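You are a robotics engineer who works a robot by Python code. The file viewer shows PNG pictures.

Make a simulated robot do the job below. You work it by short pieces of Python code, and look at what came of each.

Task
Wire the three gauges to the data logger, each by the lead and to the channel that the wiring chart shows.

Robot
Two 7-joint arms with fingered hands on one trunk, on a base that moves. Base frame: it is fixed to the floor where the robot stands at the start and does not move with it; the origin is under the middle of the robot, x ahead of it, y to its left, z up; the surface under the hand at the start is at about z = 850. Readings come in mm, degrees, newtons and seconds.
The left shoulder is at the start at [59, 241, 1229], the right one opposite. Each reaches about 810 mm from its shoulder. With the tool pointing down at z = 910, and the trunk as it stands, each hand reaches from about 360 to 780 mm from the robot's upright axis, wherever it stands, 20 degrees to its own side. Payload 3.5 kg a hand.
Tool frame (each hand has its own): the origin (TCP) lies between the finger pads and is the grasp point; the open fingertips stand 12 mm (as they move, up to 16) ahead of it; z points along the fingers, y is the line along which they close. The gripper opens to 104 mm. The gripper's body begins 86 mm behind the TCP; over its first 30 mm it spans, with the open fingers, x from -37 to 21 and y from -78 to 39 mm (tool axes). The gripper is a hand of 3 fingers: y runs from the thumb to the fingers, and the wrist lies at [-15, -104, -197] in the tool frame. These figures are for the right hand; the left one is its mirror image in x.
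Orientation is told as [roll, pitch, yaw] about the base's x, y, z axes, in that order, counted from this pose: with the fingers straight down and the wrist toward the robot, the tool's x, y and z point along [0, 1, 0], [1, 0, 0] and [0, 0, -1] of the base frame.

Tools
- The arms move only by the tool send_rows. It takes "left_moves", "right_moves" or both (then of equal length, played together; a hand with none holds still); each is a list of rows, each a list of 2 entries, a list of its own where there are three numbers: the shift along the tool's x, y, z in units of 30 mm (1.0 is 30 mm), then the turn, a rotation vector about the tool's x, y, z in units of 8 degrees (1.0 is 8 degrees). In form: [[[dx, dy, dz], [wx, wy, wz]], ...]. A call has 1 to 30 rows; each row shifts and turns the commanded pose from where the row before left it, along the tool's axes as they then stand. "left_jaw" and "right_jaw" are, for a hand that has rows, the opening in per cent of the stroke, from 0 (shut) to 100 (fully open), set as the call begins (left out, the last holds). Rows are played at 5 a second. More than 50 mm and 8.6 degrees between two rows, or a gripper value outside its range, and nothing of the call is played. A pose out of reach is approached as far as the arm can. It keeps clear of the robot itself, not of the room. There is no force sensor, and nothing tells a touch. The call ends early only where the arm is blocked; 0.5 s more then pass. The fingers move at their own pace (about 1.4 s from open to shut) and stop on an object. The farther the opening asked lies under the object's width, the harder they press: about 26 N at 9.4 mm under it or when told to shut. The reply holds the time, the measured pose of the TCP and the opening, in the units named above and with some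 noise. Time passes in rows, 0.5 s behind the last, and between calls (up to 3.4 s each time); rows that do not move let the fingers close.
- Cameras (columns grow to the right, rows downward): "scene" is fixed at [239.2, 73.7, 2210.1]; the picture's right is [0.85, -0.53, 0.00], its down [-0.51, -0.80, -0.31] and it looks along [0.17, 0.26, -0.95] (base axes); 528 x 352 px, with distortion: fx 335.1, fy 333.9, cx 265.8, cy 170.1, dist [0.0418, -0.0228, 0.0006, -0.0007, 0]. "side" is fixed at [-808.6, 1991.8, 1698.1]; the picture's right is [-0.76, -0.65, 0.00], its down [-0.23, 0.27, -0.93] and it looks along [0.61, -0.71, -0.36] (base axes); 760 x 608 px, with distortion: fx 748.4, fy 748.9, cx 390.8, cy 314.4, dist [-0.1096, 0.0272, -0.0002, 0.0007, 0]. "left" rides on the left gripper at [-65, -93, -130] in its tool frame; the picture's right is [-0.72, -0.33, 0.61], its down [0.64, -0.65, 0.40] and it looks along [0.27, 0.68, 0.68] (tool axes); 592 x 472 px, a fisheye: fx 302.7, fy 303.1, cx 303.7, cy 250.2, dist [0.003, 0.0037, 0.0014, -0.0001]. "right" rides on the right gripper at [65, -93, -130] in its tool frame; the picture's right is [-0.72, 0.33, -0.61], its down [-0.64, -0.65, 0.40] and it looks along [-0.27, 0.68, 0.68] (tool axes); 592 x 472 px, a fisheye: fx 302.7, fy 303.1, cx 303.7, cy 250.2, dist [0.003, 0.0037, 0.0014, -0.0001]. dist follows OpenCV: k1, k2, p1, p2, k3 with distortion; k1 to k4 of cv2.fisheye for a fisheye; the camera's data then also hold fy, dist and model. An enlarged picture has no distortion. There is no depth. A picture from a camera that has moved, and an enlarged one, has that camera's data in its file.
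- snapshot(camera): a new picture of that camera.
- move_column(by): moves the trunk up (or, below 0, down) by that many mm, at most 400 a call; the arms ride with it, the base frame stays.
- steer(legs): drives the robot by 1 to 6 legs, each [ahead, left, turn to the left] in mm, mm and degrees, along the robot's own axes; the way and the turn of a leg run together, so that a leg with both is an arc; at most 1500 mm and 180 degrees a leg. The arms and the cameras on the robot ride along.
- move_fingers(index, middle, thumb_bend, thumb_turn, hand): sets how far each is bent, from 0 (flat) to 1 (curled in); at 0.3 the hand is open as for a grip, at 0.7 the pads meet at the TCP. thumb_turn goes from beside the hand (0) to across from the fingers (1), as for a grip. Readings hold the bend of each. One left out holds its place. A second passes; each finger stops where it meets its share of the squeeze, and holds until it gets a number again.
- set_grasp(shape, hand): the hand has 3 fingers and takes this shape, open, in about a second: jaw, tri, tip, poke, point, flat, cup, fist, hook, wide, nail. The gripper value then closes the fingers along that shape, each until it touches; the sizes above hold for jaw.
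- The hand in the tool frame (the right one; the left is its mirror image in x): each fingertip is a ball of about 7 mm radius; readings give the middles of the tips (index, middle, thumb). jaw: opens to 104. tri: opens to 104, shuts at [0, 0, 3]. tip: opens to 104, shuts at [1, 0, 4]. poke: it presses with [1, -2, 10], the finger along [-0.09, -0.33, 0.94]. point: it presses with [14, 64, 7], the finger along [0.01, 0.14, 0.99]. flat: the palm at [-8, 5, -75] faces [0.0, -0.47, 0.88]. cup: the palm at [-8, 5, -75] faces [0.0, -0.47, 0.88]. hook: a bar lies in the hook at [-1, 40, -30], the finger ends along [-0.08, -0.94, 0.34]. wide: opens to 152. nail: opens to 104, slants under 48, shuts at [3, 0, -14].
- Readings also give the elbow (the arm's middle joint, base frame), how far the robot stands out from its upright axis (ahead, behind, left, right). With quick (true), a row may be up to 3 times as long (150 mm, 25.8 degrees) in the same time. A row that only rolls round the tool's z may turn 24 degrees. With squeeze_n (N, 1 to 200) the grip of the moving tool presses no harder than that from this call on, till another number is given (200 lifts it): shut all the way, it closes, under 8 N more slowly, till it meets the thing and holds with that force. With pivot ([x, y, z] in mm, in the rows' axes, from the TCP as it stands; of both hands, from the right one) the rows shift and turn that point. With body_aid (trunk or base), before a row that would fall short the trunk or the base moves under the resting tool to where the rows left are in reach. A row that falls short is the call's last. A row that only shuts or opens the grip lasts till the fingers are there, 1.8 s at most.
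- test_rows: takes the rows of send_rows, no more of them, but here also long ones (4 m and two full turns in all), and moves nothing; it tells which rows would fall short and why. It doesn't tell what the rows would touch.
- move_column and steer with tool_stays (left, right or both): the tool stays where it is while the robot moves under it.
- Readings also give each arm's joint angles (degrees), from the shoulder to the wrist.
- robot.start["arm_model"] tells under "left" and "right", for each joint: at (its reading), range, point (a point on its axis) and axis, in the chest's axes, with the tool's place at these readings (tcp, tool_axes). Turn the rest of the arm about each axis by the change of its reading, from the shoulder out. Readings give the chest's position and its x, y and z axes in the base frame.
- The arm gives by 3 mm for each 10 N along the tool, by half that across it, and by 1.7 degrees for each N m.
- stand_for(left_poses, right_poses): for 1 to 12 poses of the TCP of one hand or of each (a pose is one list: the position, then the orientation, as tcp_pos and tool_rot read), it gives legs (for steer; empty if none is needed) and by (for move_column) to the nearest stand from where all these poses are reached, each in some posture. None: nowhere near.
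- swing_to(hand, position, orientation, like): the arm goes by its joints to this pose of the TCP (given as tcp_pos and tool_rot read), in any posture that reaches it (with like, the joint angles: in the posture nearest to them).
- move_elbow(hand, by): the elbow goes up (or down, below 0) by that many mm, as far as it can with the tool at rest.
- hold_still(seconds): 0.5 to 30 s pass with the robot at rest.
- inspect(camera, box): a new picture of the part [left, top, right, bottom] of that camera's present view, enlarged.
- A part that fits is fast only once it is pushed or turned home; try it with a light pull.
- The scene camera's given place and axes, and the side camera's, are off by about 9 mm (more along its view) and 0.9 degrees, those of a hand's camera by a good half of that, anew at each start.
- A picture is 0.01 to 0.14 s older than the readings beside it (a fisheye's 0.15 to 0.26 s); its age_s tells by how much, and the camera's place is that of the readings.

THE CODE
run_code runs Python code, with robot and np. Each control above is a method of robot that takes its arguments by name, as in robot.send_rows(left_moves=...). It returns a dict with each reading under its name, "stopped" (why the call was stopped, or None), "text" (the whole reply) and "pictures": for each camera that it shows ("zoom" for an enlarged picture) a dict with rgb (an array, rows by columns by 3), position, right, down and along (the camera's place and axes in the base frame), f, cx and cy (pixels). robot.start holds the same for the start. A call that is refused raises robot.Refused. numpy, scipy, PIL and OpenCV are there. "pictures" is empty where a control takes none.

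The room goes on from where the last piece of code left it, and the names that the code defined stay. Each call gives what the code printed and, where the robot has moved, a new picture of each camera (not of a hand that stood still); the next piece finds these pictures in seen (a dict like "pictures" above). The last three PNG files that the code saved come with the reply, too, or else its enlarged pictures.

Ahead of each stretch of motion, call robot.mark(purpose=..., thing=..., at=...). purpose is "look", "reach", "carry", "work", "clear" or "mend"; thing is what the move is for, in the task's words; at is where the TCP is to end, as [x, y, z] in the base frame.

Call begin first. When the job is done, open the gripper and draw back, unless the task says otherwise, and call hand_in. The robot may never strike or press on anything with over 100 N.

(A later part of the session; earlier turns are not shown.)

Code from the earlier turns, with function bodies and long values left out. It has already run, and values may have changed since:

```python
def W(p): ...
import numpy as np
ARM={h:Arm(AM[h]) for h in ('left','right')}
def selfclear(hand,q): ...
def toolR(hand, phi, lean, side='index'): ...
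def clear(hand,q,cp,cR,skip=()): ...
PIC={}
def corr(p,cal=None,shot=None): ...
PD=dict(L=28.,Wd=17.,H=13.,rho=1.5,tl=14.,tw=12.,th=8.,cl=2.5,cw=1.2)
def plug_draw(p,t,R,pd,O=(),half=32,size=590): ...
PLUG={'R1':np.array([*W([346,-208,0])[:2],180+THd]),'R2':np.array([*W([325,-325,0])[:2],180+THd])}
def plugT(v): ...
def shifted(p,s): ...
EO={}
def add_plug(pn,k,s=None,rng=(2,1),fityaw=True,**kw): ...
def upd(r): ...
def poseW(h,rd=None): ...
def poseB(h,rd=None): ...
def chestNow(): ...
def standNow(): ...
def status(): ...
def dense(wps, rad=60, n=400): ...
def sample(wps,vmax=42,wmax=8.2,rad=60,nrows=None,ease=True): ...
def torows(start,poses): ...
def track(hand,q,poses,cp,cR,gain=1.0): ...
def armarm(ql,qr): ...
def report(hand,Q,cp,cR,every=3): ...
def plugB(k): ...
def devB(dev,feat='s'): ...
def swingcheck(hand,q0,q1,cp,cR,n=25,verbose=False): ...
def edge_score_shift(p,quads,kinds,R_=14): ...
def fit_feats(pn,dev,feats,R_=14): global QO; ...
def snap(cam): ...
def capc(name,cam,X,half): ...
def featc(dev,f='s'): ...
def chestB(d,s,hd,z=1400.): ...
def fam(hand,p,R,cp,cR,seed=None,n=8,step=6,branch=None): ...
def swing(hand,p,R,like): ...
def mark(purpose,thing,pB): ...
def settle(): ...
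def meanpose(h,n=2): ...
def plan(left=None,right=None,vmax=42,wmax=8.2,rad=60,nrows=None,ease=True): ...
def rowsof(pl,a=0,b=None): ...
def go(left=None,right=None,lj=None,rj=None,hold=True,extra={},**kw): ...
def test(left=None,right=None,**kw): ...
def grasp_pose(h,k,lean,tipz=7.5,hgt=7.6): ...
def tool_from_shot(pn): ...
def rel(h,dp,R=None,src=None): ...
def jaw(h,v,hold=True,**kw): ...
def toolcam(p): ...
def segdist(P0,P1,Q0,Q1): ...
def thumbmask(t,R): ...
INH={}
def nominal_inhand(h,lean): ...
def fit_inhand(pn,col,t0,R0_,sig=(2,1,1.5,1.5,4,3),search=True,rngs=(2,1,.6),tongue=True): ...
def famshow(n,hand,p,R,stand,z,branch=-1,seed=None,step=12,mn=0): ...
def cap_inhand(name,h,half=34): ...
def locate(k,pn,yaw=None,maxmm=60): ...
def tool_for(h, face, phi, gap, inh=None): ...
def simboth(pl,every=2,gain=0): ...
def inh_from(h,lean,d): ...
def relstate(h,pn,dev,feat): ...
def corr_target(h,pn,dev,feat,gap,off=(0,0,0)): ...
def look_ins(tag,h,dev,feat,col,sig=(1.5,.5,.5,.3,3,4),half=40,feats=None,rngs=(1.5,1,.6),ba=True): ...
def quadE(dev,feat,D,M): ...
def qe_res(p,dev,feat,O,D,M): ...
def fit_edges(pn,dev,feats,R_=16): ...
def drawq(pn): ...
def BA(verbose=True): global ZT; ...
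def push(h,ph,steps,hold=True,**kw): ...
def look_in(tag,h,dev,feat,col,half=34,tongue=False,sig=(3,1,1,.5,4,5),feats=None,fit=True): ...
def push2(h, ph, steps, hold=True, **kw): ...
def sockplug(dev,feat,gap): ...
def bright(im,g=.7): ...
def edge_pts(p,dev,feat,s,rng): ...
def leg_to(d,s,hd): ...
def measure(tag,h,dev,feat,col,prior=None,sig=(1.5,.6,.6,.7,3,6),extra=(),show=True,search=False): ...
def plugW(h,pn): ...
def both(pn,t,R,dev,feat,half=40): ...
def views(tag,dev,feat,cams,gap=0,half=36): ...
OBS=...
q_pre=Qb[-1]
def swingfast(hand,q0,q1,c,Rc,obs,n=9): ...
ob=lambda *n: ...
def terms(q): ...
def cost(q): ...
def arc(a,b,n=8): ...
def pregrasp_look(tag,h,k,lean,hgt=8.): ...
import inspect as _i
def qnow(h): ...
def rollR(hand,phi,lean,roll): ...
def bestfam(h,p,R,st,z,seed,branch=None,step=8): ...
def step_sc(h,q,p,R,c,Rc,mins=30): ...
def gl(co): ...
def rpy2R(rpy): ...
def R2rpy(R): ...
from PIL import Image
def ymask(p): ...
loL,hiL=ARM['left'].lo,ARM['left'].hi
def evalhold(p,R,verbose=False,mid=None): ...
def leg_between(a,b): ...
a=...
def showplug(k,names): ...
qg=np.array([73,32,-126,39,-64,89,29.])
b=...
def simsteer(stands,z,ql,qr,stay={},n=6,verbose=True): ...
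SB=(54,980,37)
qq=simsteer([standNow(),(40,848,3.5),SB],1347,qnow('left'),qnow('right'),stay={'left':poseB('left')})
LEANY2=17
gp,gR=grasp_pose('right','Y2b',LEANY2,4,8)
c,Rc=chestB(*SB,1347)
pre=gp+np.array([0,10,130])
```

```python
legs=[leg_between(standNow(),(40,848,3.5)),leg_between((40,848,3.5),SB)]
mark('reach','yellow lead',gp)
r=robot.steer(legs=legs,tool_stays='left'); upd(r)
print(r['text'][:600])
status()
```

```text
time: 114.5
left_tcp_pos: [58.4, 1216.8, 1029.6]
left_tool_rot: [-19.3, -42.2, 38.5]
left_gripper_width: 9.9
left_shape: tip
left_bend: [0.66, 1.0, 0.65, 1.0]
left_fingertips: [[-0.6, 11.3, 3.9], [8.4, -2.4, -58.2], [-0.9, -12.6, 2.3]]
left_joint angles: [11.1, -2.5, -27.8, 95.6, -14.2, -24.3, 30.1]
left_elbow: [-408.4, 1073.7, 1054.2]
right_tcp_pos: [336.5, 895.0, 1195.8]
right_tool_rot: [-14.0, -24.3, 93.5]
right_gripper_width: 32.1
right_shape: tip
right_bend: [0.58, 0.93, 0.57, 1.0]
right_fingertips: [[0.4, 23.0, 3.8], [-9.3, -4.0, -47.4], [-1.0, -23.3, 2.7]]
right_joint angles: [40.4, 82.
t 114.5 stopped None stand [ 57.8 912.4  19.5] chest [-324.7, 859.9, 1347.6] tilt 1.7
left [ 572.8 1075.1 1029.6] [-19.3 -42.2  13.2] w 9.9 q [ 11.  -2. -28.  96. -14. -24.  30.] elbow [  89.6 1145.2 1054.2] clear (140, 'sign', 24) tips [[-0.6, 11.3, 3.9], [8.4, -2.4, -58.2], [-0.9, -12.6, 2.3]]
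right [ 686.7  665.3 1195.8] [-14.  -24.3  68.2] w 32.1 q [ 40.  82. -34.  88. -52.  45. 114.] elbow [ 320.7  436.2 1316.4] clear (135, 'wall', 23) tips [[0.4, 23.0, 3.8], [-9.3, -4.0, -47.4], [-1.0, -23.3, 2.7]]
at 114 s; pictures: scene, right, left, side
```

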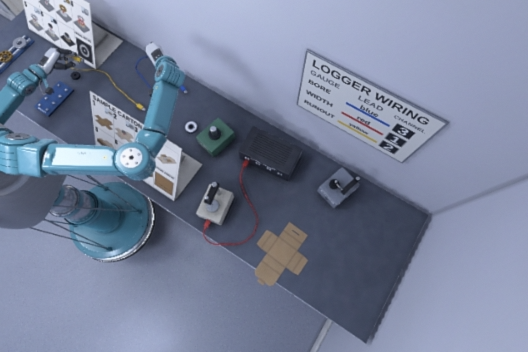

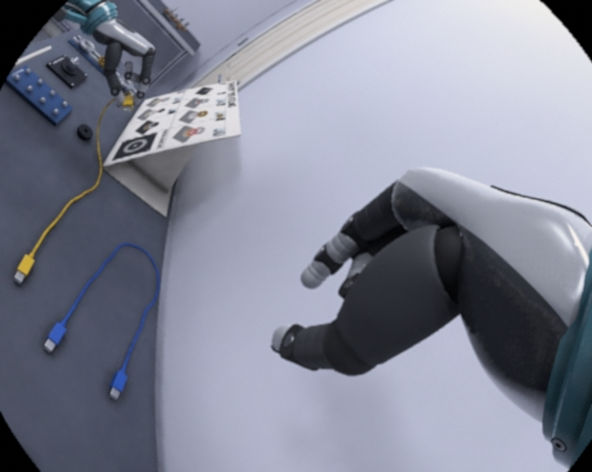

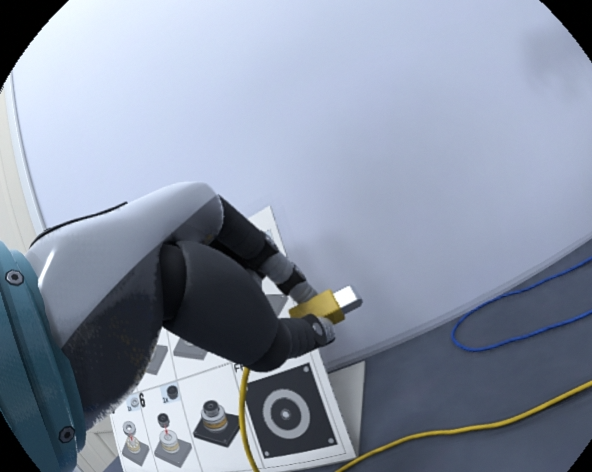

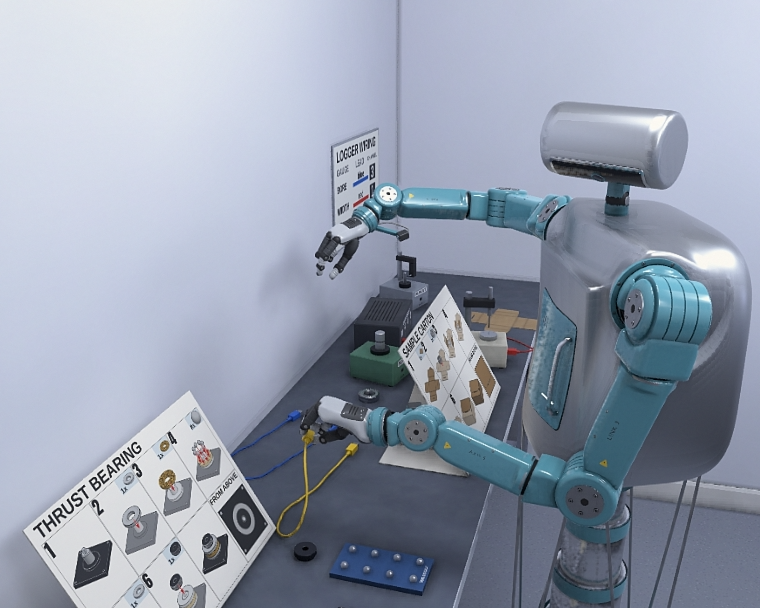

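```python
print(r['text'][600:])
print(selfclear('left',qnow('left')))
```

```text
3, -34.4, 88.4, -51.9, 44.6, 114.1]
right_elbow: [103.5, 531.4, 1316.4]
trunk travel left (down, up): [-441.0, 313.0]
robot x, y, heading: [-337.7, 849.6, 44.8]
stands out: [559.0, 240.0, 299.0, 613.0]
chest position: [-324.7, 859.9, 1347.6]
chest axes: [[0.7088, 0.7041, -0.0425], [-0.7047, 0.7095, 0.0002], [0.0303, 0.0297, 0.9991]]
cut short: leg 2
-1.9291132718233825
at 114 s; pictures: none, as the robot has not moved
```

```python
cp,cR=chestNow(); pL,RL=poseB('left')
for q in fam('left',pL,RL,cp,cR,seed=qnow('left'),step=8,branch=-1):
    q=np.array(q); 
    el=cp+cR@ARM['left'].fk(q)[2][3] if False else None
    sp=q.copy(); mins=999; okk=True
    for st in arc(standNow(),SB,6)[1:]:
        c,Rc=chestB(*st,1347); Q,ok=track('left',sp,[(pL,RL)],c,Rc,gain=0); sp=np.array(Q[-1]); okk&=ok; mins=min(mins,selfclear('left',sp))
    if selfclear('left',q)>-10: print(np.round(q),round(selfclear('left',q)),'->',okk,np.round(sp),round(mins),np.round(np.min(np.minimum(sp-loL,hiL-sp))))
famshow('now','left',pL,RL,standNow(),1347,branch=-1,seed=qnow('left'),step=8)
```

```text
[ 11.  -2. -28.  96. -14. -24.  30.] -1 -> True [ 16. -22. -40.  74. -21. -17.  28.] -77 1.0
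[ 12.  -0. -30.  96. -18. -25.  36.] 10 -> True [ 17. -20. -42.  74. -25. -18.  34.] -71 3.0
[ 14.   2. -33.  96. -21. -26.  43.] 21 -> True [ 19. -19. -45.  74. -28. -19.  41.] -64 4.0
[ 15.   4. -36.  96. -24. -27.  49.] 32 -> True [ 21. -17. -48.  74. -31. -20.  47.] -57 6.0
[ 17.   7. -39.  96. -27. -28.  55.] 43 -> True [ 22. -16. -50.  74. -33. -21.  53.] -49 7.0
[ 19.   9. -42.  96. -29. -30.  61.] 55 -> True [ 25. -14. -54.  74. -36. -23.  60.] -39 9.0
[ 21.  11. -45.  96. -31. -31.  67.] 67 -> True [ 27. -12. -57.  74. -37. -25.  65.] -30 11.0
[ 24.  13. -49.  96. -33. -33.  72.] 79 -> True [ 29. -11. -61.  74. -38. -27.  71.] -19 12.0
[ 26.  16. -53.  96. -35. -35.  78.] 89 -> True [ 32. -10. -64.  74. -39. -29.  76.] -11 13.0
[ 29.  18. -57.  96. -36. -37.  83.] 98 -> True [ 35.  -8. -68.  74. -39. -31.  81.] -2 15.0
[ 32.  19. -62.  96. -36. -40.  88.] 105 -> True [ 38.  -7. -72.  74. -39. -33.  86.] 7 16.0
[ 36.  21. -67.  96. -37. -42.  92.] 113 -> True [ 41.  -7. -76.  74. -39. -35.  91.] 15 16.0
[ 40.  22. -71.  96. -37. -44.  97.] 119 -> True [ 44.  -6. -80.  74. -38. -37.  95.] 23 17.0
[ 43.  23. -76.  96. -37. -47. 101.] 125 -> True [ 47.  -5. -84.  74. -38. -39.  99.] 30 18.0
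[ 47.  24. -82.  96. -36. -49. 106.] 130 -> True [ 50.  -5. -88.  74. -37. -41. 103.] 37 18.0
[ 51.  24. -87.  96. -36. -51. 110.] 134 -> True [ 53.  -5. -92.  74. -36. -43. 107.] 43 18.0
[ 55.  24. -92.  96. -35. -53. 114.] 138 -> True [ 56.  -5. -96.  74. -34. -45. 111.] 48 18.0
[ 59.  24. -97.  96. -34. -56. 118.] 140 -> True [  59.   -6. -100.   74.  -33.  -46.  115.] 53 17.0
[  63.   23. -102.   96.  -33.  -58.  122.] 142 -> True [  62.   -7. -104.   74.  -31.  -48.  119.] 57 16.0
[  67.   22. -107.   96.  -31.  -60.  125.] 143 -> True [  65.   -7. -108.   74.  -29.  -50.  123.] 60 16.0
[  71.   21. -112.   96.  -30.  -62.  129.] 142 -> True [  68.   -8. -112.   74.  -28.  -51.  126.] 62 15.0
[  74.   20. -117.   96.  -28.  -64.  133.] 141 -> True [  71.  -10. -116.   74.  -26.  -53.  130.] 64 13.0
[  78.   18. -122.   96.  -27.  -66.  138.] 139 -> True [  73.  -11. -120.   74.  -24.  -54.  134.] 65 12.0
[  81.   15. -127.   96.  -25.  -68.  142.] 136 -> True [  76.  -13. -124.   74.  -22.  -56.  138.] 65 10.0
[  84.   13. -132.   96.  -23.  -69.  146.] 132 -> True [  79.  -15. -127.   74.  -20.  -57.  142.] 64 8.0
[  87.   10. -136.   96.  -20.  -71.  150.] 126 -> True [  81.  -17. -131.   74.  -17.  -58.  145.] 64 6.0
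[  90.    7. -141.   96.  -18.  -72.  155.] 120 -> True [  84.  -19. -135.   74.  -15.  -59.  149.] 62 4.0
[  93.    4. -145.   96.  -16.  -74.  159.] 113 -> True [  86.  -21. -139.   74.  -13.  -60.  153.] 60 2.0
now (np.float64(57.774563713313796), np.float64(912.4272846576523), np.float64(19.499999999999996)) 1347 37
    [ 15.   4. -36.  96. -24. -27.  49.] el [  95. 1185. 1056.] (140, 'sign', 24) self 30
    [ 30.  17. -58.  96. -36. -38.  83.] el [ 129. 1264. 1090.] (140, 'sign', 24) self 97
    [ 52.  24. -87.  96. -35. -51. 109.] el [ 185. 1315. 1157.] (140, 'sign', 24) self 134
    [  75.   19. -117.   96.  -28.  -64.  133.] el [ 246. 1315. 1242.] (140, 'sign', 24) self 141
    [  93.    3. -145.   96.  -15.  -74.  159.] el [ 297. 1254. 1323.] (140, 'sign', 24) self 113
at 114 s; pictures: none, as the robot has not moved
```

```python
mark('reach','yellow lead',gp)
r=robot.move_elbow(hand='left',by=112); upd(r); status()
if qnow('left')[2]<-75:
    r=robot.steer(legs=[leg_between(standNow(),SB)],tool_stays='left'); upd(r); print(r['text'][-80:]); status()
```

```text
t 116.5 stopped None stand [ 57.7 912.6  19.5] chest [-325.1, 860.2, 1347.8] tilt 1.7
left [ 573.2 1075.9 1030.1] [-19.5 -42.1  13.5] w 9.9 q [ 53.  24. -89.  96. -35. -52. 111.] elbow [ 186.8 1314.9 1161.3] clear (140, 'sign', 24) tips [[-0.6, 11.3, 3.9], [8.4, -2.4, -58.2], [-0.9, -12.6, 2.3]]
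right [ 686.5  665.7 1195.9] [-14.  -24.3  68.2] w 32.1 q [ 40.  82. -34.  88. -52.  45. 114.] elbow [ 320.7  436.2 1316.4] clear (135, 'wall', 23) tips [[0.4, 23.0, 3.8], [-9.3, -4.0, -47.4], [-1.0, -23.3, 2.7]]
 [[0.4634, 0.8851, -0.042], [-0.8859, 0.4638, 0.0003], [0.0197, 0.0371, 0.9991]]
t 119.7 stopped None stand [ 54.9 976.4  37.2] chest [-361.9, 922.1, 1347.4] tilt 1.1
left [ 572.  1076.1 1029.7] [-19.2 -42.2  13.2] w 9.9 q [ 54.  -5. -94.  73. -35. -43. 109.] elbow [ 156.5 1287.5 1158.9] clear (140, 'sign', 24) tips [[-0.6, 11.3, 3.9], [8.4, -2.4, -58.2], [-0.9, -12.6, 2.3]]
right [ 726.9  931.9 1196.3] [-14.  -24.5  85.8] w 32.1 q [ 40.  82. -34.  88. -52.  45. 114.] elbow [ 450.4  604.8 1316.9] clear (85, 'wall', 23) tips [[0.4, 23.0, 3.8], [-9.3, -4.0, -47.4], [-1.0, -23.3, 2.7]]
at 120 s; pictures: scene, right, side
```

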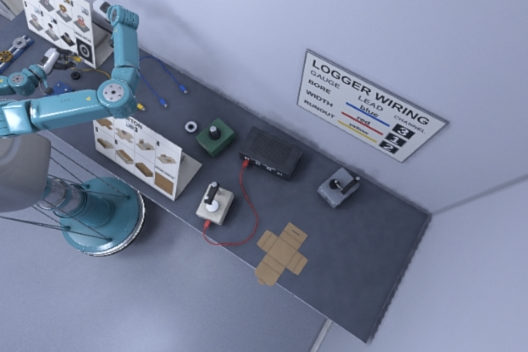

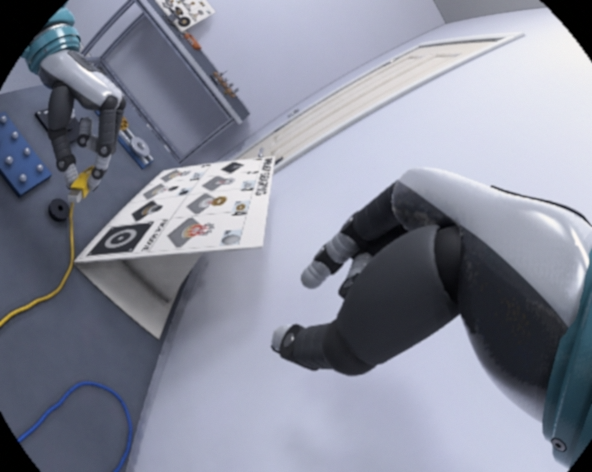

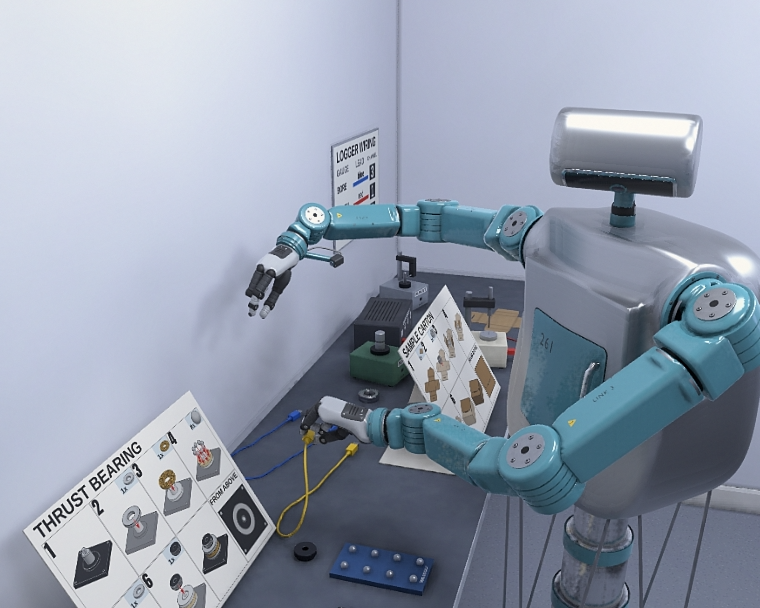

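```python
p=capc('y2s3','side',W(np.array([579,825,857.])),55)
print(add_plug('y2s3','Y2b')); BA(False); print(plugB('Y2b'))
cp,cR=chestNow()
gp,gR=grasp_pose('right','Y2b',LEANY2,4,8)
pre=gp+np.array([0,8,120])
cands=[np.array(q) for q in fam('right',pre,gR,cp,cR,seed=q_pre,step=6,branch=1)]
qp=min(cands,key=lambda q:abs(q[2]+130))
print(qp,swingcheck('right',qnow('right'),qp,cp,cR))
for t in np.linspace(0,1,9):
    q=qnow('right')*(1-t)+qp*t
    print(np.round(cp+cR@ARM['right'].fk(q)[0]),clear('right',q,cp,cR),round(armarm(qnow('left'),q)))
Q,ok=track('right',qp,[(pre*(1-t)+gp*t,gR) for t in np.linspace(0.2,1,5)],cp,cR,gain=0)
print(ok,np.round(Q[-1]),clear('right',Q[-1],cp,cR))
```

```text
[ 0.1  1.  -0.3]
(array([579.1, 816.1, 857.2]), np.float64(-95.7126548911161))
[  92.4   53.  -129.7   70.7  -53.5   88.1   53.6] {'cl': (85, 'wall', 23), 'self': 229, 'tip': 98, 'dev': 87, 'sink': 11, 'len': 359}
[ 727.  933. 1196.] (85, 'wall', 23) 203
[ 701.  943. 1137.] (94, 'wall', 19) 149
[ 670.  951. 1086.] (92, 'wall', 19) 101
[ 639.  953. 1044.] (93, 'wall', 19) 76
[ 611.  947. 1011.] (95, 'wall', 19) 68
[589. 932. 988.] (97, 'wall', 19) 77
[576. 908. 974.] (98, 'wall', 19) 100
[573. 877. 972.] (95, 'wall', 19) 130
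[581. 840. 982.] (89, 'wall', 19) 158
True [  71.   40. -127.   44.  -48.   82.   40.] (66, 'bench', 23)
at 120 s; pictures: 389_zoom.png
```

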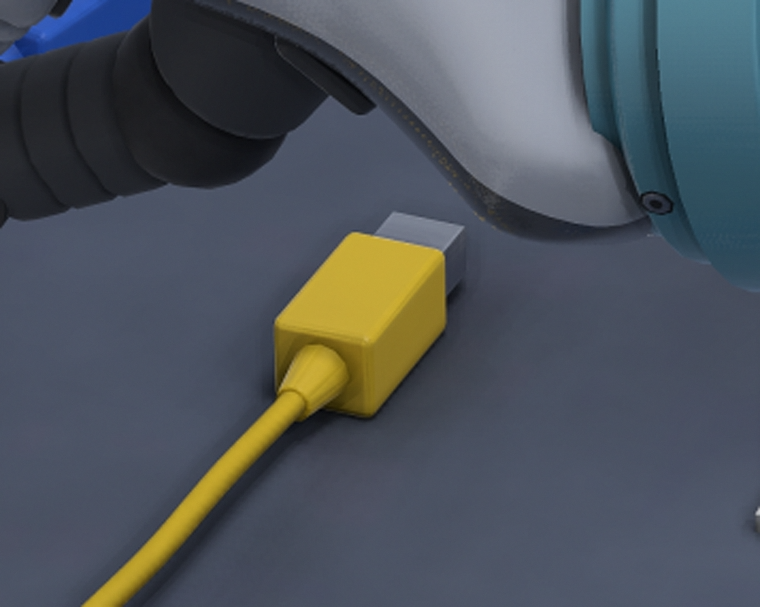

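```python
hov=gp+np.array([0,0,24])
wp=[(gp+np.array([5,5,150]),gR),(hov,gR)]
pl=plan(right=wp,vmax=36)
simboth(pl,every=2)
```

```text
right True
   right 0 [ 41.  81. -34.  86. -51.  49. 111.] (88, 'wall', 23) self 279 elbow [ 451.  607. 1313.]
   right 2 [ 45.  76. -35.  78. -54.  69. 101.] (70, 'wall', 19) self 273 elbow [ 464.  626. 1296.]
   right 4 [ 50.  70. -38.  72. -59.  85.  93.] (52, 'wall', 19) self 265 elbow [ 477.  649. 1283.]
   right 6 [ 54.  66. -43.  67. -66.  97.  85.] (42, 'wall', 19) self 256 elbow [ 488.  671. 1274.]
   right 8 [ 55.  62. -47.  66. -72. 106.  77.] (44, 'wall', 19) self 248 elbow [ 494.  688. 1265.]
   right 10 [ 55.  59. -53.  69. -79. 112.  70.] (57, 'wall', 19) self 241 elbow [ 496.  701. 1255.]
   right 12 [ 52.  56. -59.  70. -86. 113.  62.] (54, 'sign', 6) self 232 elbow [ 493.  714. 1236.]
   right 14 [ 48.  50. -62.  60. -92. 106.  55.] (26, 'sign', 6) self 215 elbow [ 487.  735. 1208.]
   right 16 [ 47.  46. -63.  52. -94. 103.  50.] (12, 'sign', 6) self 203 elbow [ 483.  753. 1193.]
armarm [196, 184, 175, 167, 161, 158, 157, 158, 160, 163, 168, 169, 164, 158, 153, 153, 152]
every row is in reach
right fingertips at the last pose, as now bent (base frame): [[149.0, 993.0, 883.0], [166.0, 1024.0, 929.0], [191.0, 1009.0, 883.0]]
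at 120 s; pictures: scene, side
```

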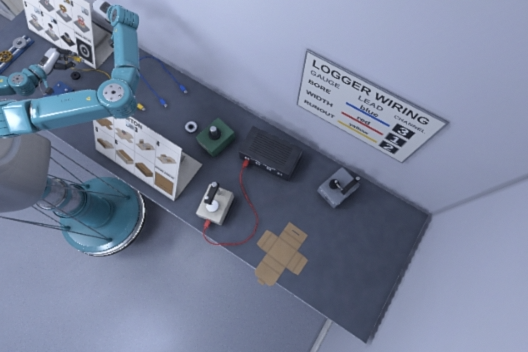

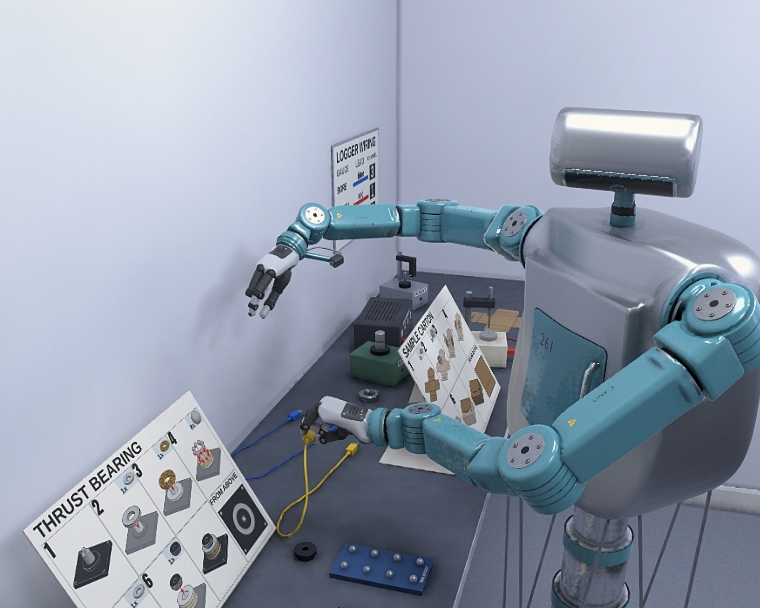

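```python
pre=gp+np.array([0,-15,135])
cands=[np.array(q) for q in fam('right',pre,gR,cp,cR,seed=q_pre,step=6,branch=1)]
qp=min(cands,key=lambda q:abs(q[2]+129))
print(qp,swingcheck('right',qnow('right'),qp,cp,cR),min(armarm(qnow('left'),qnow('right')*(1-t)+qp*t) for t in np.linspace(0,1,11)))
mark('reach','yellow lead',gp)
swing('right',pre,gR,qp)
status()
simboth(plan(right=[(gp+np.array([0,-3,65]),gR),(hov,gR)],vmax=25),every=2)
```

```text
[  95.7   57.5 -130.8   74.2  -55.3   89.6   53.3] {'cl': (85, 'wall', 23), 'self': 239, 'tip': 98, 'dev': 91, 'sink': 12, 'len': 354} 81.0700616556311
t 122.8 stopped None stand [ 54.9 976.5  37.2] chest [-361.3, 922.6, 1346.0] tilt 1.1
left [ 572.6 1075.6 1028.2] [-19.4 -42.2  13.3] w 10.0 q [ 54.  -5. -94.  74. -35. -44. 109.] elbow [ 155.1 1291.3 1156.3] clear (140, 'sign', 24) tips [[-0.6, 11.3, 3.9], [8.4, -2.4, -58.2], [-0.9, -12.6, 2.3]]
right [579.8 816.6 998. ] [ 16.9   0.2 174.1] w 32.1 q [  94.   59. -127.   75.  -57.   91.   54.] elbow [ 517.5  717.9 1330. ] clear (88, 'sign', 23) tips [[0.4, 23.0, 3.8], [-9.3, -4.0, -47.4], [-1.0, -23.3, 2.7]]
right True
   right 0 [  92.   58. -127.   74.  -57.   90.   54.] (90, 'sign', 23) self 239 elbow [ 518.  722. 1328.]
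   right 2 [  86.   53. -126.   67.  -56.   86.   51.] (90, 'wall', 19) self 229 elbow [ 522.  746. 1305.]
   right 4 [  79.   48. -126.   58.  -53.   84.   47.] (89, 'wall', 19) self 215 elbow [ 521.  770. 1276.]
   right 6 [  75.   45. -125.   53.  -52.   83.   44.] (89, 'signfoot', 23) self 207 elbow [ 518.  782. 1259.]
armarm [180, 171, 163, 158, 154, 152, 151]
every row is in reach
right fingertips at the last pose, as now bent (base frame): [[149.0, 993.0, 882.0], [166.0, 1024.0, 928.0], [191.0, 1009.0, 882.0]]
at 123 s; pictures: scene, right, side
```

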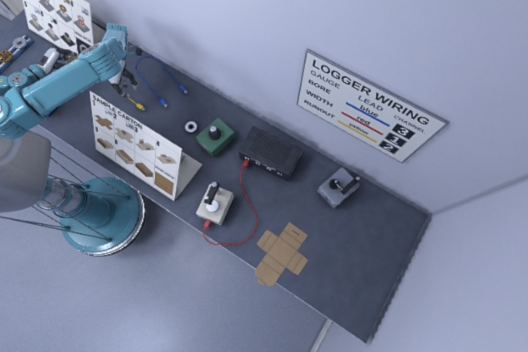

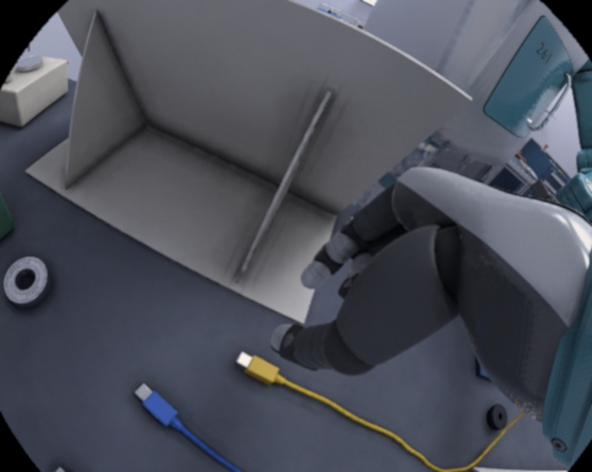

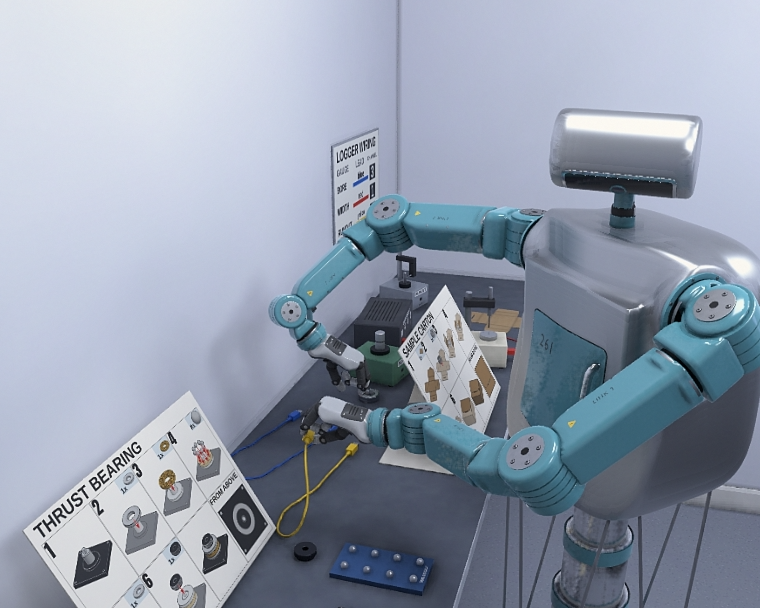

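```python
go(right=[(gp+np.array([0,-3,65]),gR),(hov,gR)],rj=28,vmax=25)
status()
tg=pregrasp_look('y2r','right','Y2b',LEANY2)
print(tg[0],plugB('Y2b'))
```

```text
t 125.0 stopped None stand [ 54.9 976.5  37.2] chest [-361.3, 922.6, 1346.0] tilt 1.1
left [ 572.5 1075.6 1028.1] [-19.4 -42.2  13.3] w 10.0 q [ 54.  -5. -94.  74. -35. -44. 109.] elbow [ 155.1 1291.3 1156.3] clear (140, 'sign', 24) tips [[-0.6, 11.3, 3.9], [8.4, -2.4, -58.2], [-0.9, -12.6, 2.3]]
right [581.9 832.6 885.7] [ 16.9  -0.2 174.4] w 32.1 q [  74.   45. -124.   52.  -53.   84.   44.] elbow [ 519.8  783.4 1257.8] clear (86, 'sign', 6) tips [[0.4, 23.0, 3.8], [-9.3, -4.0, -47.4], [-1.0, -23.3, 2.7]]
[ 7.5 -6.3 -0.5]
to go [ -1.5   0.1 -22.3] turn [-0.  -0.1 -0.1]
[580.3 832.7 863.3] (array([578.7, 816.4, 857.2]), np.float64(-95.73306545018167))
at 125 s; pictures: scene, right, side, a.png
```

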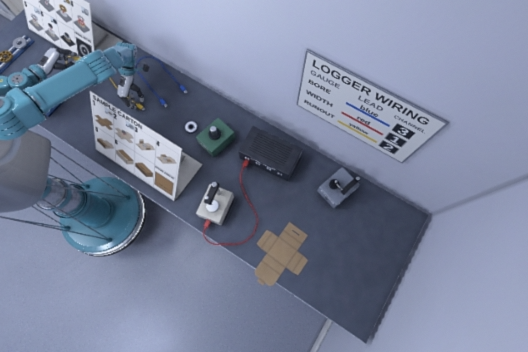

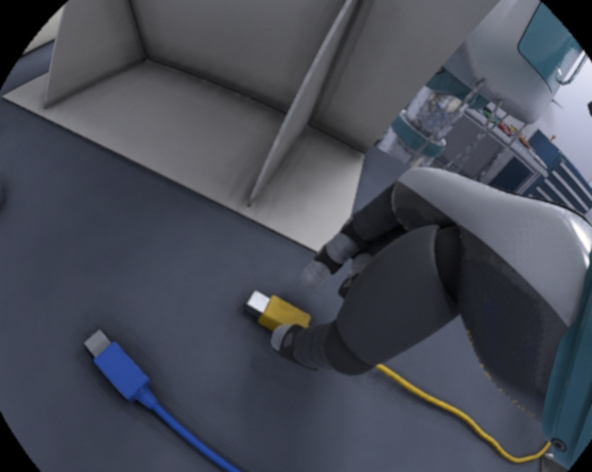

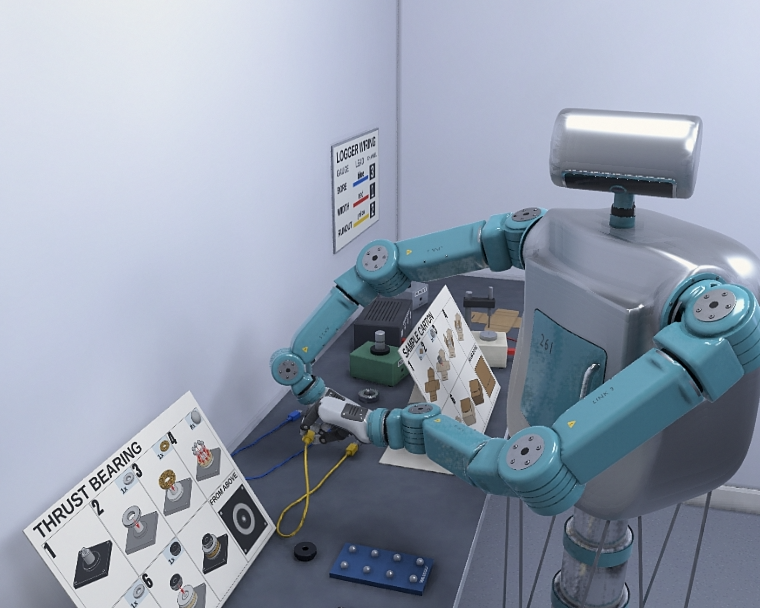

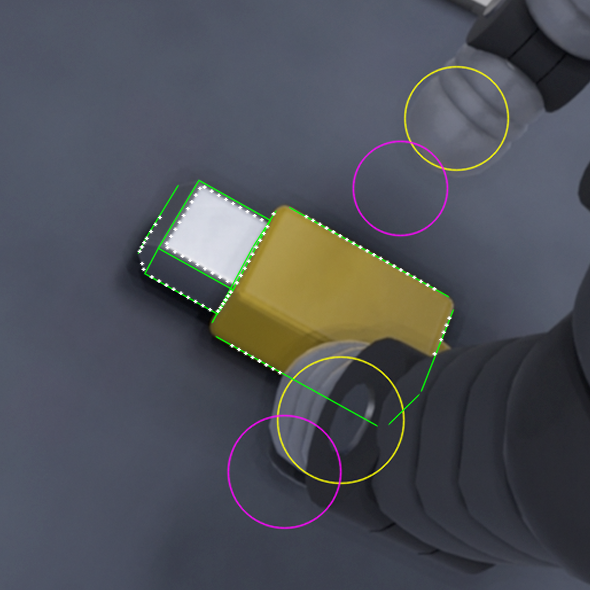

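```python
go(right=[tg],vmax=9,hold=False)
jaw('right',0)
INH['right']=nominal_inhand('right',LEANY2)
_=cap_inhand('y2a','right')
rr=fit_inhand('y2a','yellow',*INH['right']); INH['right']=(rr[0],rr[1])
Image.fromarray(rr[2]).save('fit.png')
status()
```

```text
y2a delta(plug axes) xyz [-0.27  1.33 -1.95] roll,pitch(down+),yaw [3.67 0.66 3.13] n 83 med 0.69 t [13.23 -0.83 10.43]
t 128.2 stopped None stand [ 54.9 976.5  37.2] chest [-361.3, 922.6, 1346.0] tilt 1.1
left [ 572.6 1075.6 1028.1] [-19.4 -42.2  13.3] w 9.9 q [ 54.  -5. -94.  74. -35. -44. 109.] elbow [ 155.1 1291.3 1156.3] clear (140, 'sign', 24) tips [[-0.6, 11.3, 3.9], [8.4, -2.4, -58.2], [-0.9, -12.6, 2.3]]
right [580.5 832.2 864. ] [ 16.9  -0.2 174.4] w 12.4 q [  70.   41. -123.   46.  -52.   83.   41.] elbow [ 511.8  795.5 1237.3] clear (66, 'sign', 6) tips [[1.0, 10.9, 2.7], [-8.9, -2.6, -55.5], [-0.7, -13.0, 2.7]]
at 128 s; pictures: scene, right, side, fit.png
```

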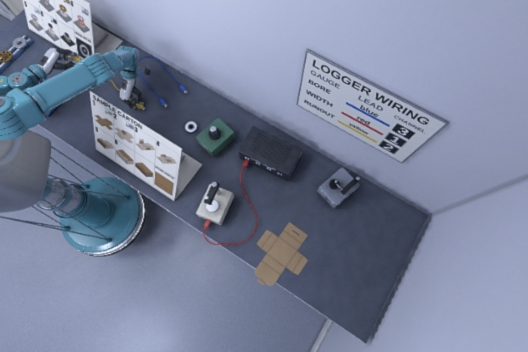

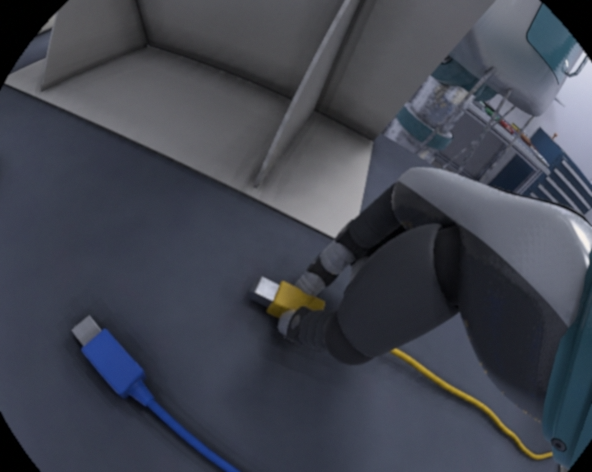

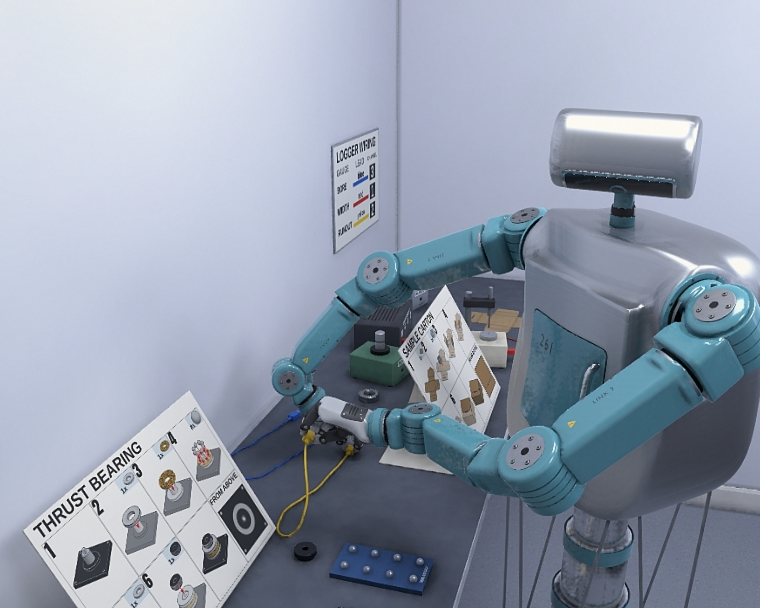

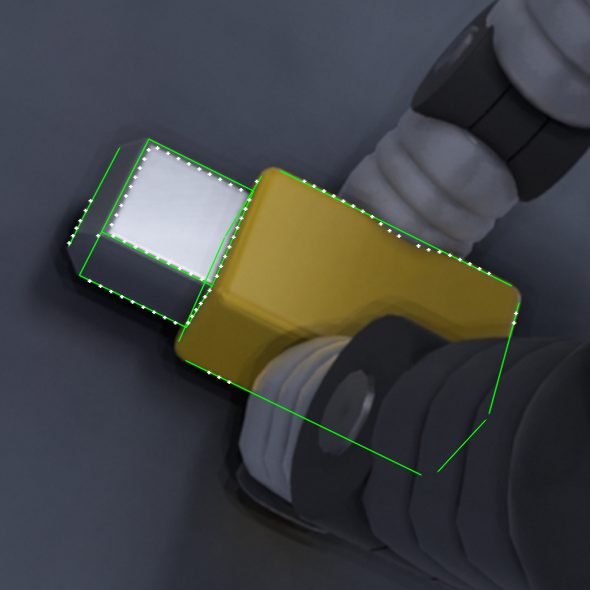

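```python
Fr,phr=devB('run','s'); print(Fr,phr)
pI,RI=tool_for('right',Fr,phr,0); pA,RA=tool_for('right',Fr,phr,30)
print(pI,pA)
qseedR=np.array([40,82,-34,88,-52,45,114.])
for z in (1346,1445):
  for st in [(20,375,0),(20,300,0),(25,330,15),(25,250,15),(30,280,30),(30,200,30),(30,120,30),(30,230,37)]:
    o=bestfam('right',pI,RI,st,z,qnow('right'),branch=1,step=10)
    o=[x for x in o if x[2]>15 and x[3][2]<20]
    if not o: print(z,st,'none'); continue
    o.sort(key=lambda x:x[3][2])
    print(z,st,len(o),'minclear',min(x[0][0] for x in o),'|',*[f'{np.round(x[3]).astype(int).tolist()} {x[0][:2]} m{x[1]:.0f}' for x in (o[len(o)//4],o[3*len(o)//4])])
```

```text
[644.5 -82.1 882.2] -17.331039512339853
[629.6 -77.  888.2] [600.9 -68.1 888.2]
1346 (20, 375, 0) none
1346 (20, 300, 0) none
1346 (25, 330, 15) 18 minclear 42 | [71, 39, -116, 47, -117, 74, -22] (42, 'runout') m31 [37, 23, -8, 47, 160, 87, -54] (42, 'runout') m4
1346 (25, 250, 15) 19 minclear 42 | [72, 31, -115, 48, -116, 81, -16] (42, 'runout') m32 [39, 14, -8, 48, 153, 93, -51] (42, 'runout') m11
1346 (30, 280, 30) 20 minclear 42 | [65, 61, -108, 72, -121, 80, -6] (42, 'runout') m35 [21, 53, -33, 72, -158, 98, -27] (42, 'runout') m6
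1346 (30, 200, 30) 20 minclear 42 | [67, 53, -107, 71, -119, 87, -1] (42, 'runout') m28 [28, 43, -35, 71, -163, 106, -25] (42, 'runout') m1
1346 (30, 120, 30) 21 minclear 42 | [68, 42, -106, 66, -117, 92, 1] (42, 'runout') m23 [28, 20, -12, 66, 164, 110, -39] (42, 'runout') m0
1346 (30, 230, 37) 20 minclear 42 | [64, 67, -108, 79, -119, 82, 1] (42, 'runout') m33 [15, 58, -33, 79, -150, 101, -17] (42, 'runout') m14
1445 (20, 375, 0) none
1445 (20, 300, 0) none
1445 (25, 330, 15) none
1445 (25, 250, 15) none
1445 (30, 280, 30) 18 minclear 42 | [49, 37, -111, 28, -109, 64, -18] (42, 'runout') m26 [33, 34, -43, 28, -164, 74, -30] (42, 'runout') m0
1445 (30, 200, 30) 17 minclear 42 | [51, 28, -112, 25, -109, 69, -16] (42, 'runout') m23 [39, 26, -53, 25, -160, 78, -24] (42, 'runout') m4
1445 (30, 120, 30) none
1445 (30, 230, 37) 18 minclear 42 | [50, 46, -112, 44, -110, 67, -6] (42, 'runout') m35 [24, 41, -43, 44, -157, 82, -21] (42, 'runout') m7
at 128 s; pictures: none, as the robot has not moved
```

```python
F2,ph2=devB('log','s2'); pL2,RL2=tool_for('left',F2,ph2,0)
print(F2,ph2,pL2)
for z in (1346,1400):
  for st in [(20,0,-22),(20,60,-22),(20,0,-10),(20,-60,-10),(20,100,-35),(20,0,0),(20,-80,0),(20,100,0),(20,100,15)]:
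    o=bestfam('left',pL2,RL2,st,z,qnow('left'),branch=None,step=10)
    for br in (-1,1):
        oo=[x for x in o if x[2]>25 and np.sign(x[3][5])==br and x[1]>8 and x[0][0]>35]
        if not oo: continue
        oo.sort(key=lambda x:x[3][2])
        print(z,st,br,len(oo),'|',*[f'{np.round(x[3]).astype(int).tolist()} {x[0][:2]} m{x[1]:.0f} s{x[2]:.0f}' for x in (oo[0],oo[len(oo)//2],oo[-1])])
```

```text
[617.  228.4 882.2] 5.17546796966856 [599.8 226.3 887.1]
at 128 s; pictures: none, as the robot has not moved
```

```python
print(list(OBS.keys()) if hasattr(OBS,'keys') else [o[0] for o in OBS])
def bestfam(h,p,R,st,z,seed,branch=None,step=8,skip=()):
    c,Rc=chestB(*st,z)
    F=fam(h,p,R,c,Rc,seed=seed,step=step,branch=branch)
    out=[]
    for q in F:
        q=np.array(q); mar=np.min(np.minimum(q-ARM[h].lo,ARM[h].hi-q))
        out.append((clear(h,q,c,Rc,skip=skip),mar,selfclear(h,q),q))
    return out
o=bestfam('left',pL2,RL2,(20,0,-22),1445,qnow('left'),step=10); print(len(o),o[:2])
o=bestfam('left',pL2,RL2,(20,0,-22),1346,qnow('left'),step=10); print(len(o),o[:2])
```

```text
['sign', 'signfoot', 'signsup', 'signplate', 'thrust', 'thrustb', 'wall', 'chart', 'sidewall', 'bench', 'logger', 'bore', 'borepin', 'width', 'widtharm', 'widthpin', 'runout', 'runarm']
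45 [((32, 'logger', 23), np.float64(24.207719299887998), 104.62725806114418, array([ 32.1,  17.8, -41.9,  40.7,  -7.2, -79.9, 147.8])), ((32, 'logger', 23), np.float64(26.746921502782556), 98.72764963902134, array([ 30.6,  16. , -34.9,  40.7, -13.3, -79.5, 145.3]))]
36 [((-17, 'widthpin', 9), np.float64(11.439295397357057), 150.475871334883, array([  26.5,   29.7,  -35.2,   78.3,   -5.2, -103.6,  140.1])), ((-13, 'widthpin', 9), np.float64(11.999400169530261), 140.1167948183753, array([  24.3,   26.5,  -29.2,   78.4,  -10.8, -103. ,  136. ]))]
at 128 s; pictures: none, as the robot has not moved
```

```python
for z in (1346,1400,1445):
  for st in [(20,0,-22),(20,60,-22),(20,0,-10),(20,-60,-10),(20,100,-35),(20,0,0),(20,-80,0),(20,80,0),(20,0,15)]:
    o=bestfam('left',pL2,RL2,st,z,qnow('left'),branch=None,step=10,skip=('logger','bench'))
    for br in (-1,1):
        oo=[x for x in o if x[2]>25 and np.sign(x[3][5])==br and x[1]>6 and x[0][0]>35]
        if not oo: continue
        oo.sort(key=lambda x:x[3][2])
        print(z,st,br,len(oo),'|',*[f'{np.round(x[3]).astype(int).tolist()} {x[0][:2]} m{x[1]:.0f} s{x[2]:.0f}' for x in (oo[0],oo[-1])])
```

```text
1346 (20, 0, -22) -1 4 | [51, 42, -82, 78, 30, -98, 165] (45, 'widtharm') m7 s192 [19, 3, 5, 78, -45, -91, 113] (64, 'widtharm') m24 s42
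1346 (20, 0, -22) 1 10 | [83, 33, -138, 78, -116, 77, 5] (93, 'width') m9 s182 [47, 42, -75, 78, -155, 100, -18] (36, 'widtharm') m9 s189
1346 (20, 60, -22) 1 9 | [83, 23, -139, 72, -109, 78, 5] (93, 'width') m8 s157 [55, 33, -85, 72, -148, 101, -13] (41, 'widtharm') m14 s165
1346 (20, 0, -10) -1 6 | [65, 23, -102, 62, 40, -90, 164] (66, 'widthpin') m8 s144 [30, -4, -5, 62, -48, -86, 116] (68, 'widtharm') m19 s30
1346 (20, 0, -10) 1 8 | [81, 15, -136, 62, -113, 75, -6] (93, 'width') m11 s137 [59, 24, -88, 62, -151, 93, -22] (44, 'widthpin') m13 s140
1346 (20, -60, -10) -1 11 | [70, 31, -112, 67, 45, -83, 166] (87, 'widthpin') m6 s169 [27, -3, 7, 67, -51, -79, 107] (93, 'width') m20 s30
1346 (20, -60, -10) 1 9 | [81, 25, -135, 67, -119, 73, -7] (93, 'width') m12 s160 [53, 32, -79, 67, -158, 92, -27] (37, 'widthpin') m6 s162
1346 (20, 100, -35) -1 1 | [84, 35, -140, 83, 71, -79, -165] (93, 'width') m7 s188 [84, 35, -140, 83, 71, -79, -165] (93, 'width') m7 s188
1346 (20, 100, -35) 1 10 | [82, 37, -135, 83, -112, 82, 14] (93, 'width') m12 s192 [43, 44, -72, 83, -149, 107, -7] (38, 'widtharm') m8 s197
1346 (20, 0, 0) -1 19 | [75, 0, -135, 41, 69, -73, 161] (93, 'width') m11 s92 [41, -10, -13, 41, -47, -81, 123] (72, 'widtharm') m13 s28
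1346 (20, 0, 0) 1 8 | [76, -1, -138, 41, -108, 72, -18] (93, 'width') m9 s91 [61, 5, -90, 41, -153, 86, -30] (50, 'widthpin') m11 s89
1346 (20, -80, 0) -1 22 | [79, 10, -138, 50, 67, -68, 163] (93, 'width') m9 s122 [37, -9, 6, 50, -57, -72, 110] (93, 'width') m14 s27
1346 (20, -80, 0) 1 8 | [79, 10, -138, 50, -114, 68, -17] (93, 'width') m9 s123 [61, 18, -89, 50, -154, 83, -32] (57, 'widthpin') m10 s125
1400 (20, 0, -22) -1 9 | [46, 34, -81, 62, 26, -89, 164] (66, 'widthpin') m8 s163 [22, -1, 12, 62, -52, -78, 119] (84, 'widtharm') m22 s28
1400 (20, 0, -22) 1 10 | [73, 25, -140, 62, -112, 69, 2] (93, 'width') m7 s157 [44, 33, -76, 62, -157, 90, -18] (60, 'widthpin') m7 s161
1400 (20, 60, -22) -1 7 | [50, 24, -85, 54, 30, -90, 165] (67, 'widtharm') m7 s134 [26, -2, 1, 54, -49, -84, 128] (56, 'widtharm') m21 s30
1400 (20, 60, -22) 1 9 | [70, 18, -135, 54, -111, 74, -1] (93, 'width') m12 s134 [47, 24, -79, 54, -156, 92, -17] (59, 'widthpin') m8 s131
1400 (20, 0, -10) -1 21 | [66, 9, -129, 38, 63, -71, 165] (93, 'width') m7 s104 [36, -9, 11, 38, -63, -71, 125] (93, 'width') m14 s26
1400 (20, 0, -10) 1 14 | [68, 7, -138, 38, -109, 68, -14] (93, 'width') m9 s102 [36, -8, 6, 38, 121, 72, -54] (93, 'width') m15 s30
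1400 (20, -60, -10) -1 22 | [66, 19, -125, 46, 56, -69, 166] (93, 'width') m6 s133 [33, -8, 23, 46, -68, -64, 116] (93, 'width') m15 s28
1400 (20, -60, -10) 1 19 | [69, 16, -137, 46, -114, 65, -12] (93, 'width') m10 s129 [70, -14, 140, 46, -22, 35, -28] (93, 'width') m7 s70
1400 (20, 100, -35) -1 1 | [18, -1, 12, 67, -50, -88, 126] (45, 'widtharm') m22 s26 [18, -1, 12, 67, -50, -88, 126] (45, 'widtharm') m22 s26
1400 (20, 100, -35) 1 11 | [72, 29, -137, 67, -109, 75, 11] (93, 'width') m10 s168 [37, 36, -66, 67, -157, 99, -11] (47, 'widtharm') m7 s167
1445 (20, 0, -22) -1 28 | [47, 24, -93, 41, 34, -76, 164] (93, 'width') m8 s129 [54, -14, 111, 41, -158, -39, 142] (93, 'width') m6 s46
1445 (20, 0, -22) 1 8 | [60, 19, -134, 41, -112, 65, -6] (93, 'width') m13 s126 [44, 24, -83, 41, -153, 78, -18] (91, 'widthpin') m11 s127
1445 (20, 60, -22) -1 33 | [54, 9, -119, 25, 60, -70, 166] (93, 'width') m6 s86 [51, -13, 106, 25, -156, -52, 147] (93, 'width') m8 s46
1445 (20, 60, -22) 1 9 | [56, 7, -136, 25, -105, 67, -13] (93, 'width') m11 s85 [46, 10, -78, 25, -157, 76, -21] (90, 'widthpin') m7 s82
1445 (20, 100, -35) -1 15 | [34, 26, -61, 49, 15, -90, 165] (68, 'widthpin') m7 s132 [56, -16, 117, 49, -156, -41, 146] (93, 'width') m7 s44
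1445 (20, 100, -35) 1 10 | [62, 22, -138, 49, -104, 69, 5] (93, 'width') m9 s138 [39, 28, -73, 49, -155, 88, -11] (77, 'widtharm') m9 s138
at 128 s; pictures: none, as the robot has not moved
```

```python
pR,RR=poseB('right'); pL,RL=poseB('left')
wr=[(pR+np.array([0,2,70]),RR),(np.array([590,805,1040.]),toolR('right',-85,17)),(np.array([605,770,1140.]),toolR('right',-68,17))]
wl=[(np.array([572,1085,1225.]),rollR('left',-76,15,48))]
pl=plan(left=wl,right=wr,vmax=32)
simboth(pl,every=3)
cp,cR=chestNow()
QL,_=track('left',qnow('left'),pl['left'][1],cp,cR,gain=0); QR,_=track('right',qnow('right'),pl['right'][1],cp,cR,gain=0)
SR=(25,160,17)
qq=simsteer([standNow(),(28,420,37),SR],1346,QL[-1],QR[-1],n=7)
```

```text
left True
   left 0 [ 55.  -5. -93.  75. -33. -45. 108.] (141, 'sign', 24) self 48 elbow [ 158. 1291. 1161.]
   left 3 [ 60.  -3. -91.  85. -25. -52. 100.] (146, 'sign', 24) self 63 elbow [ 168. 1308. 1185.]
   left 6 [ 66.  -3. -89.  92. -18. -58.  94.] (161, 'sign', 24) self 74 elbow [ 180. 1319. 1212.]
   left 9 [ 71.  -3. -85.  95. -12. -62.  89.] (187, 'sign', 24) self 81 elbow [ 190. 1324. 1240.]
   left 10 [ 72.  -4. -85.  96. -11. -63.  89.] (190, 'sign', 24) self 82 elbow [ 191. 1324. 1243.]
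right True
   right 0 [  73.   44. -123.   50.  -53.   83.   43.] (81, 'sign', 6) self 204 elbow [ 516.  785. 1251.]
   right 3 [  89.   55. -125.   70.  -58.   89.   50.] (90, 'wall', 19) self 232 elbow [ 522.  739. 1315.]
   right 6 [ 103.   62. -126.   82.  -65.  101.   49.] (90, 'sign', 23) self 248 elbow [ 511.  701. 1357.]
   right 9 [ 115.   68. -126.   89.  -72.  115.   41.] (105, 'wall', 19) self 259 elbow [ 497.  673. 1381.]
   right 10 [ 119.   68. -129.   90.  -72.  115.   39.] (105, 'wall', 24) self 259 elbow [ 495.  671. 1389.]
armarm [151, 152, 154, 157, 161, 165, 169, 173, 177, 180, 182]
every row is in reach
left fingertips at the last pose, as now bent (base frame): [[63.0, 1230.0, 1232.0], [7.0, 1217.0, 1261.0], [49.0, 1220.0, 1216.0]]
right fingertips at the last pose, as now bent (base frame): [[210.0, 946.0, 1137.0], [199.0, 975.0, 1190.0], [225.0, 965.0, 1137.0]]
[ 55. 977.  37.] | l  q[72, -4, -85, 96, -11, -63, 89] tcp[572, 1084, 1221] (188, 'sign') | r  q[119, 68, -129, 90, -72, 115, 39] tcp[605, 769, 1138] (103, 'wall') aa 182
[ 51. 884.  37.] | l  q[72, -4, -85, 96, -11, -63, 89] tcp[568, 991, 1221] (134, 'sign') | r  q[119, 68, -129, 90, -72, 115, 39] tcp[601, 676, 1138] (108, 'wall') aa 182
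[ 46. 791.  37.] | l  q[72, -4, -85, 96, -11, -63, 89] tcp[564, 898, 1221] (123, 'sign') | r  q[119, 68, -129, 90, -72, 115, 39] tcp[596, 583, 1138] (112, 'wall') aa 182
[ 42. 698.  37.] | l  q[72, -4, -85, 96, -11, -63, 89] tcp[559, 805, 1221] (121, 'sign') | r  q[119, 68, -129, 90, -72, 115, 39] tcp[592, 490, 1138] (117, 'wall') aa 182
[ 37. 605.  37.] | l  q[72, -4, -85, 96, -11, -63, 89] tcp[555, 712, 1221] (122, 'sign') | r  q[119, 68, -129, 90, -72, 115, 39] tcp[587, 397, 1138] (111, 'chart') aa 182
[ 33. 513.  37.] | l  q[72, -4, -85, 96, -11, -63, 89] tcp[550, 619, 1221] (124, 'sign') | r  q[119, 68, -129, 90, -72, 115, 39] tcp[583, 303, 1138] (112, 'chart') aa 182
[ 28. 420.  37.] | l  q[72, -4, -85, 96, -11, -63, 89] tcp[546, 526, 1221] (125, 'sign') | r  q[119, 68, -129, 90, -72, 115, 39] tcp[578, 210, 1138] (117, 'chart') aa 182
[ 34. 377.  34.] | l  q[72, -4, -85, 96, -11, -63, 89] tcp[557, 452, 1221] (121, 'sign') | r  q[119, 68, -129, 90, -72, 115, 39] tcp[571, 136, 1138] (119, 'chart') aa 182
[ 37. 333.  30.] | l  q[72, -4, -85, 96, -11, -63, 89] tcp[564, 378, 1221] (122, 'sign') | r  q[119, 68, -129, 90, -72, 115, 39] tcp[559, 61, 1138] (125, 'chart') aa 182
[ 38. 290.  27.] | l  q[72, -4, -85, 96, -11, -63, 89] tcp[566, 304, 1221] (145, 'sign') | r  q[119, 68, -129, 90, -72, 115, 39] tcp[543, -12, 1138] (135, 'chart') aa 182
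[ 36. 246.  24.] | l  q[72, -4, -85, 96, -11, -63, 89] tcp[564, 230, 1221] (157, 'widthpin') | r  q[119, 68, -129, 90, -72, 115, 39] tcp[523, -84, 1138] (150, 'chart') aa 182
[ 32. 203.  20.] | l  q[72, -4, -85, 96, -11, -63, 89] tcp[558, 156, 1221] (151, 'widthpin') | r  q[119, 68, -129, 90, -72, 115, 39] tcp[498, -155, 1138] (170, 'chart') aa 182
[ 25. 160.  17.] | l  q[72, -4, -85, 96, -11, -63, 89] tcp[548, 82, 1221] (144, 'widthpin') | r  q[119, 68, -129, 90, -72, 115, 39] tcp[470, -225, 1138] (141, 'sidewall') aa 182
at 128 s; pictures: scene, side
```

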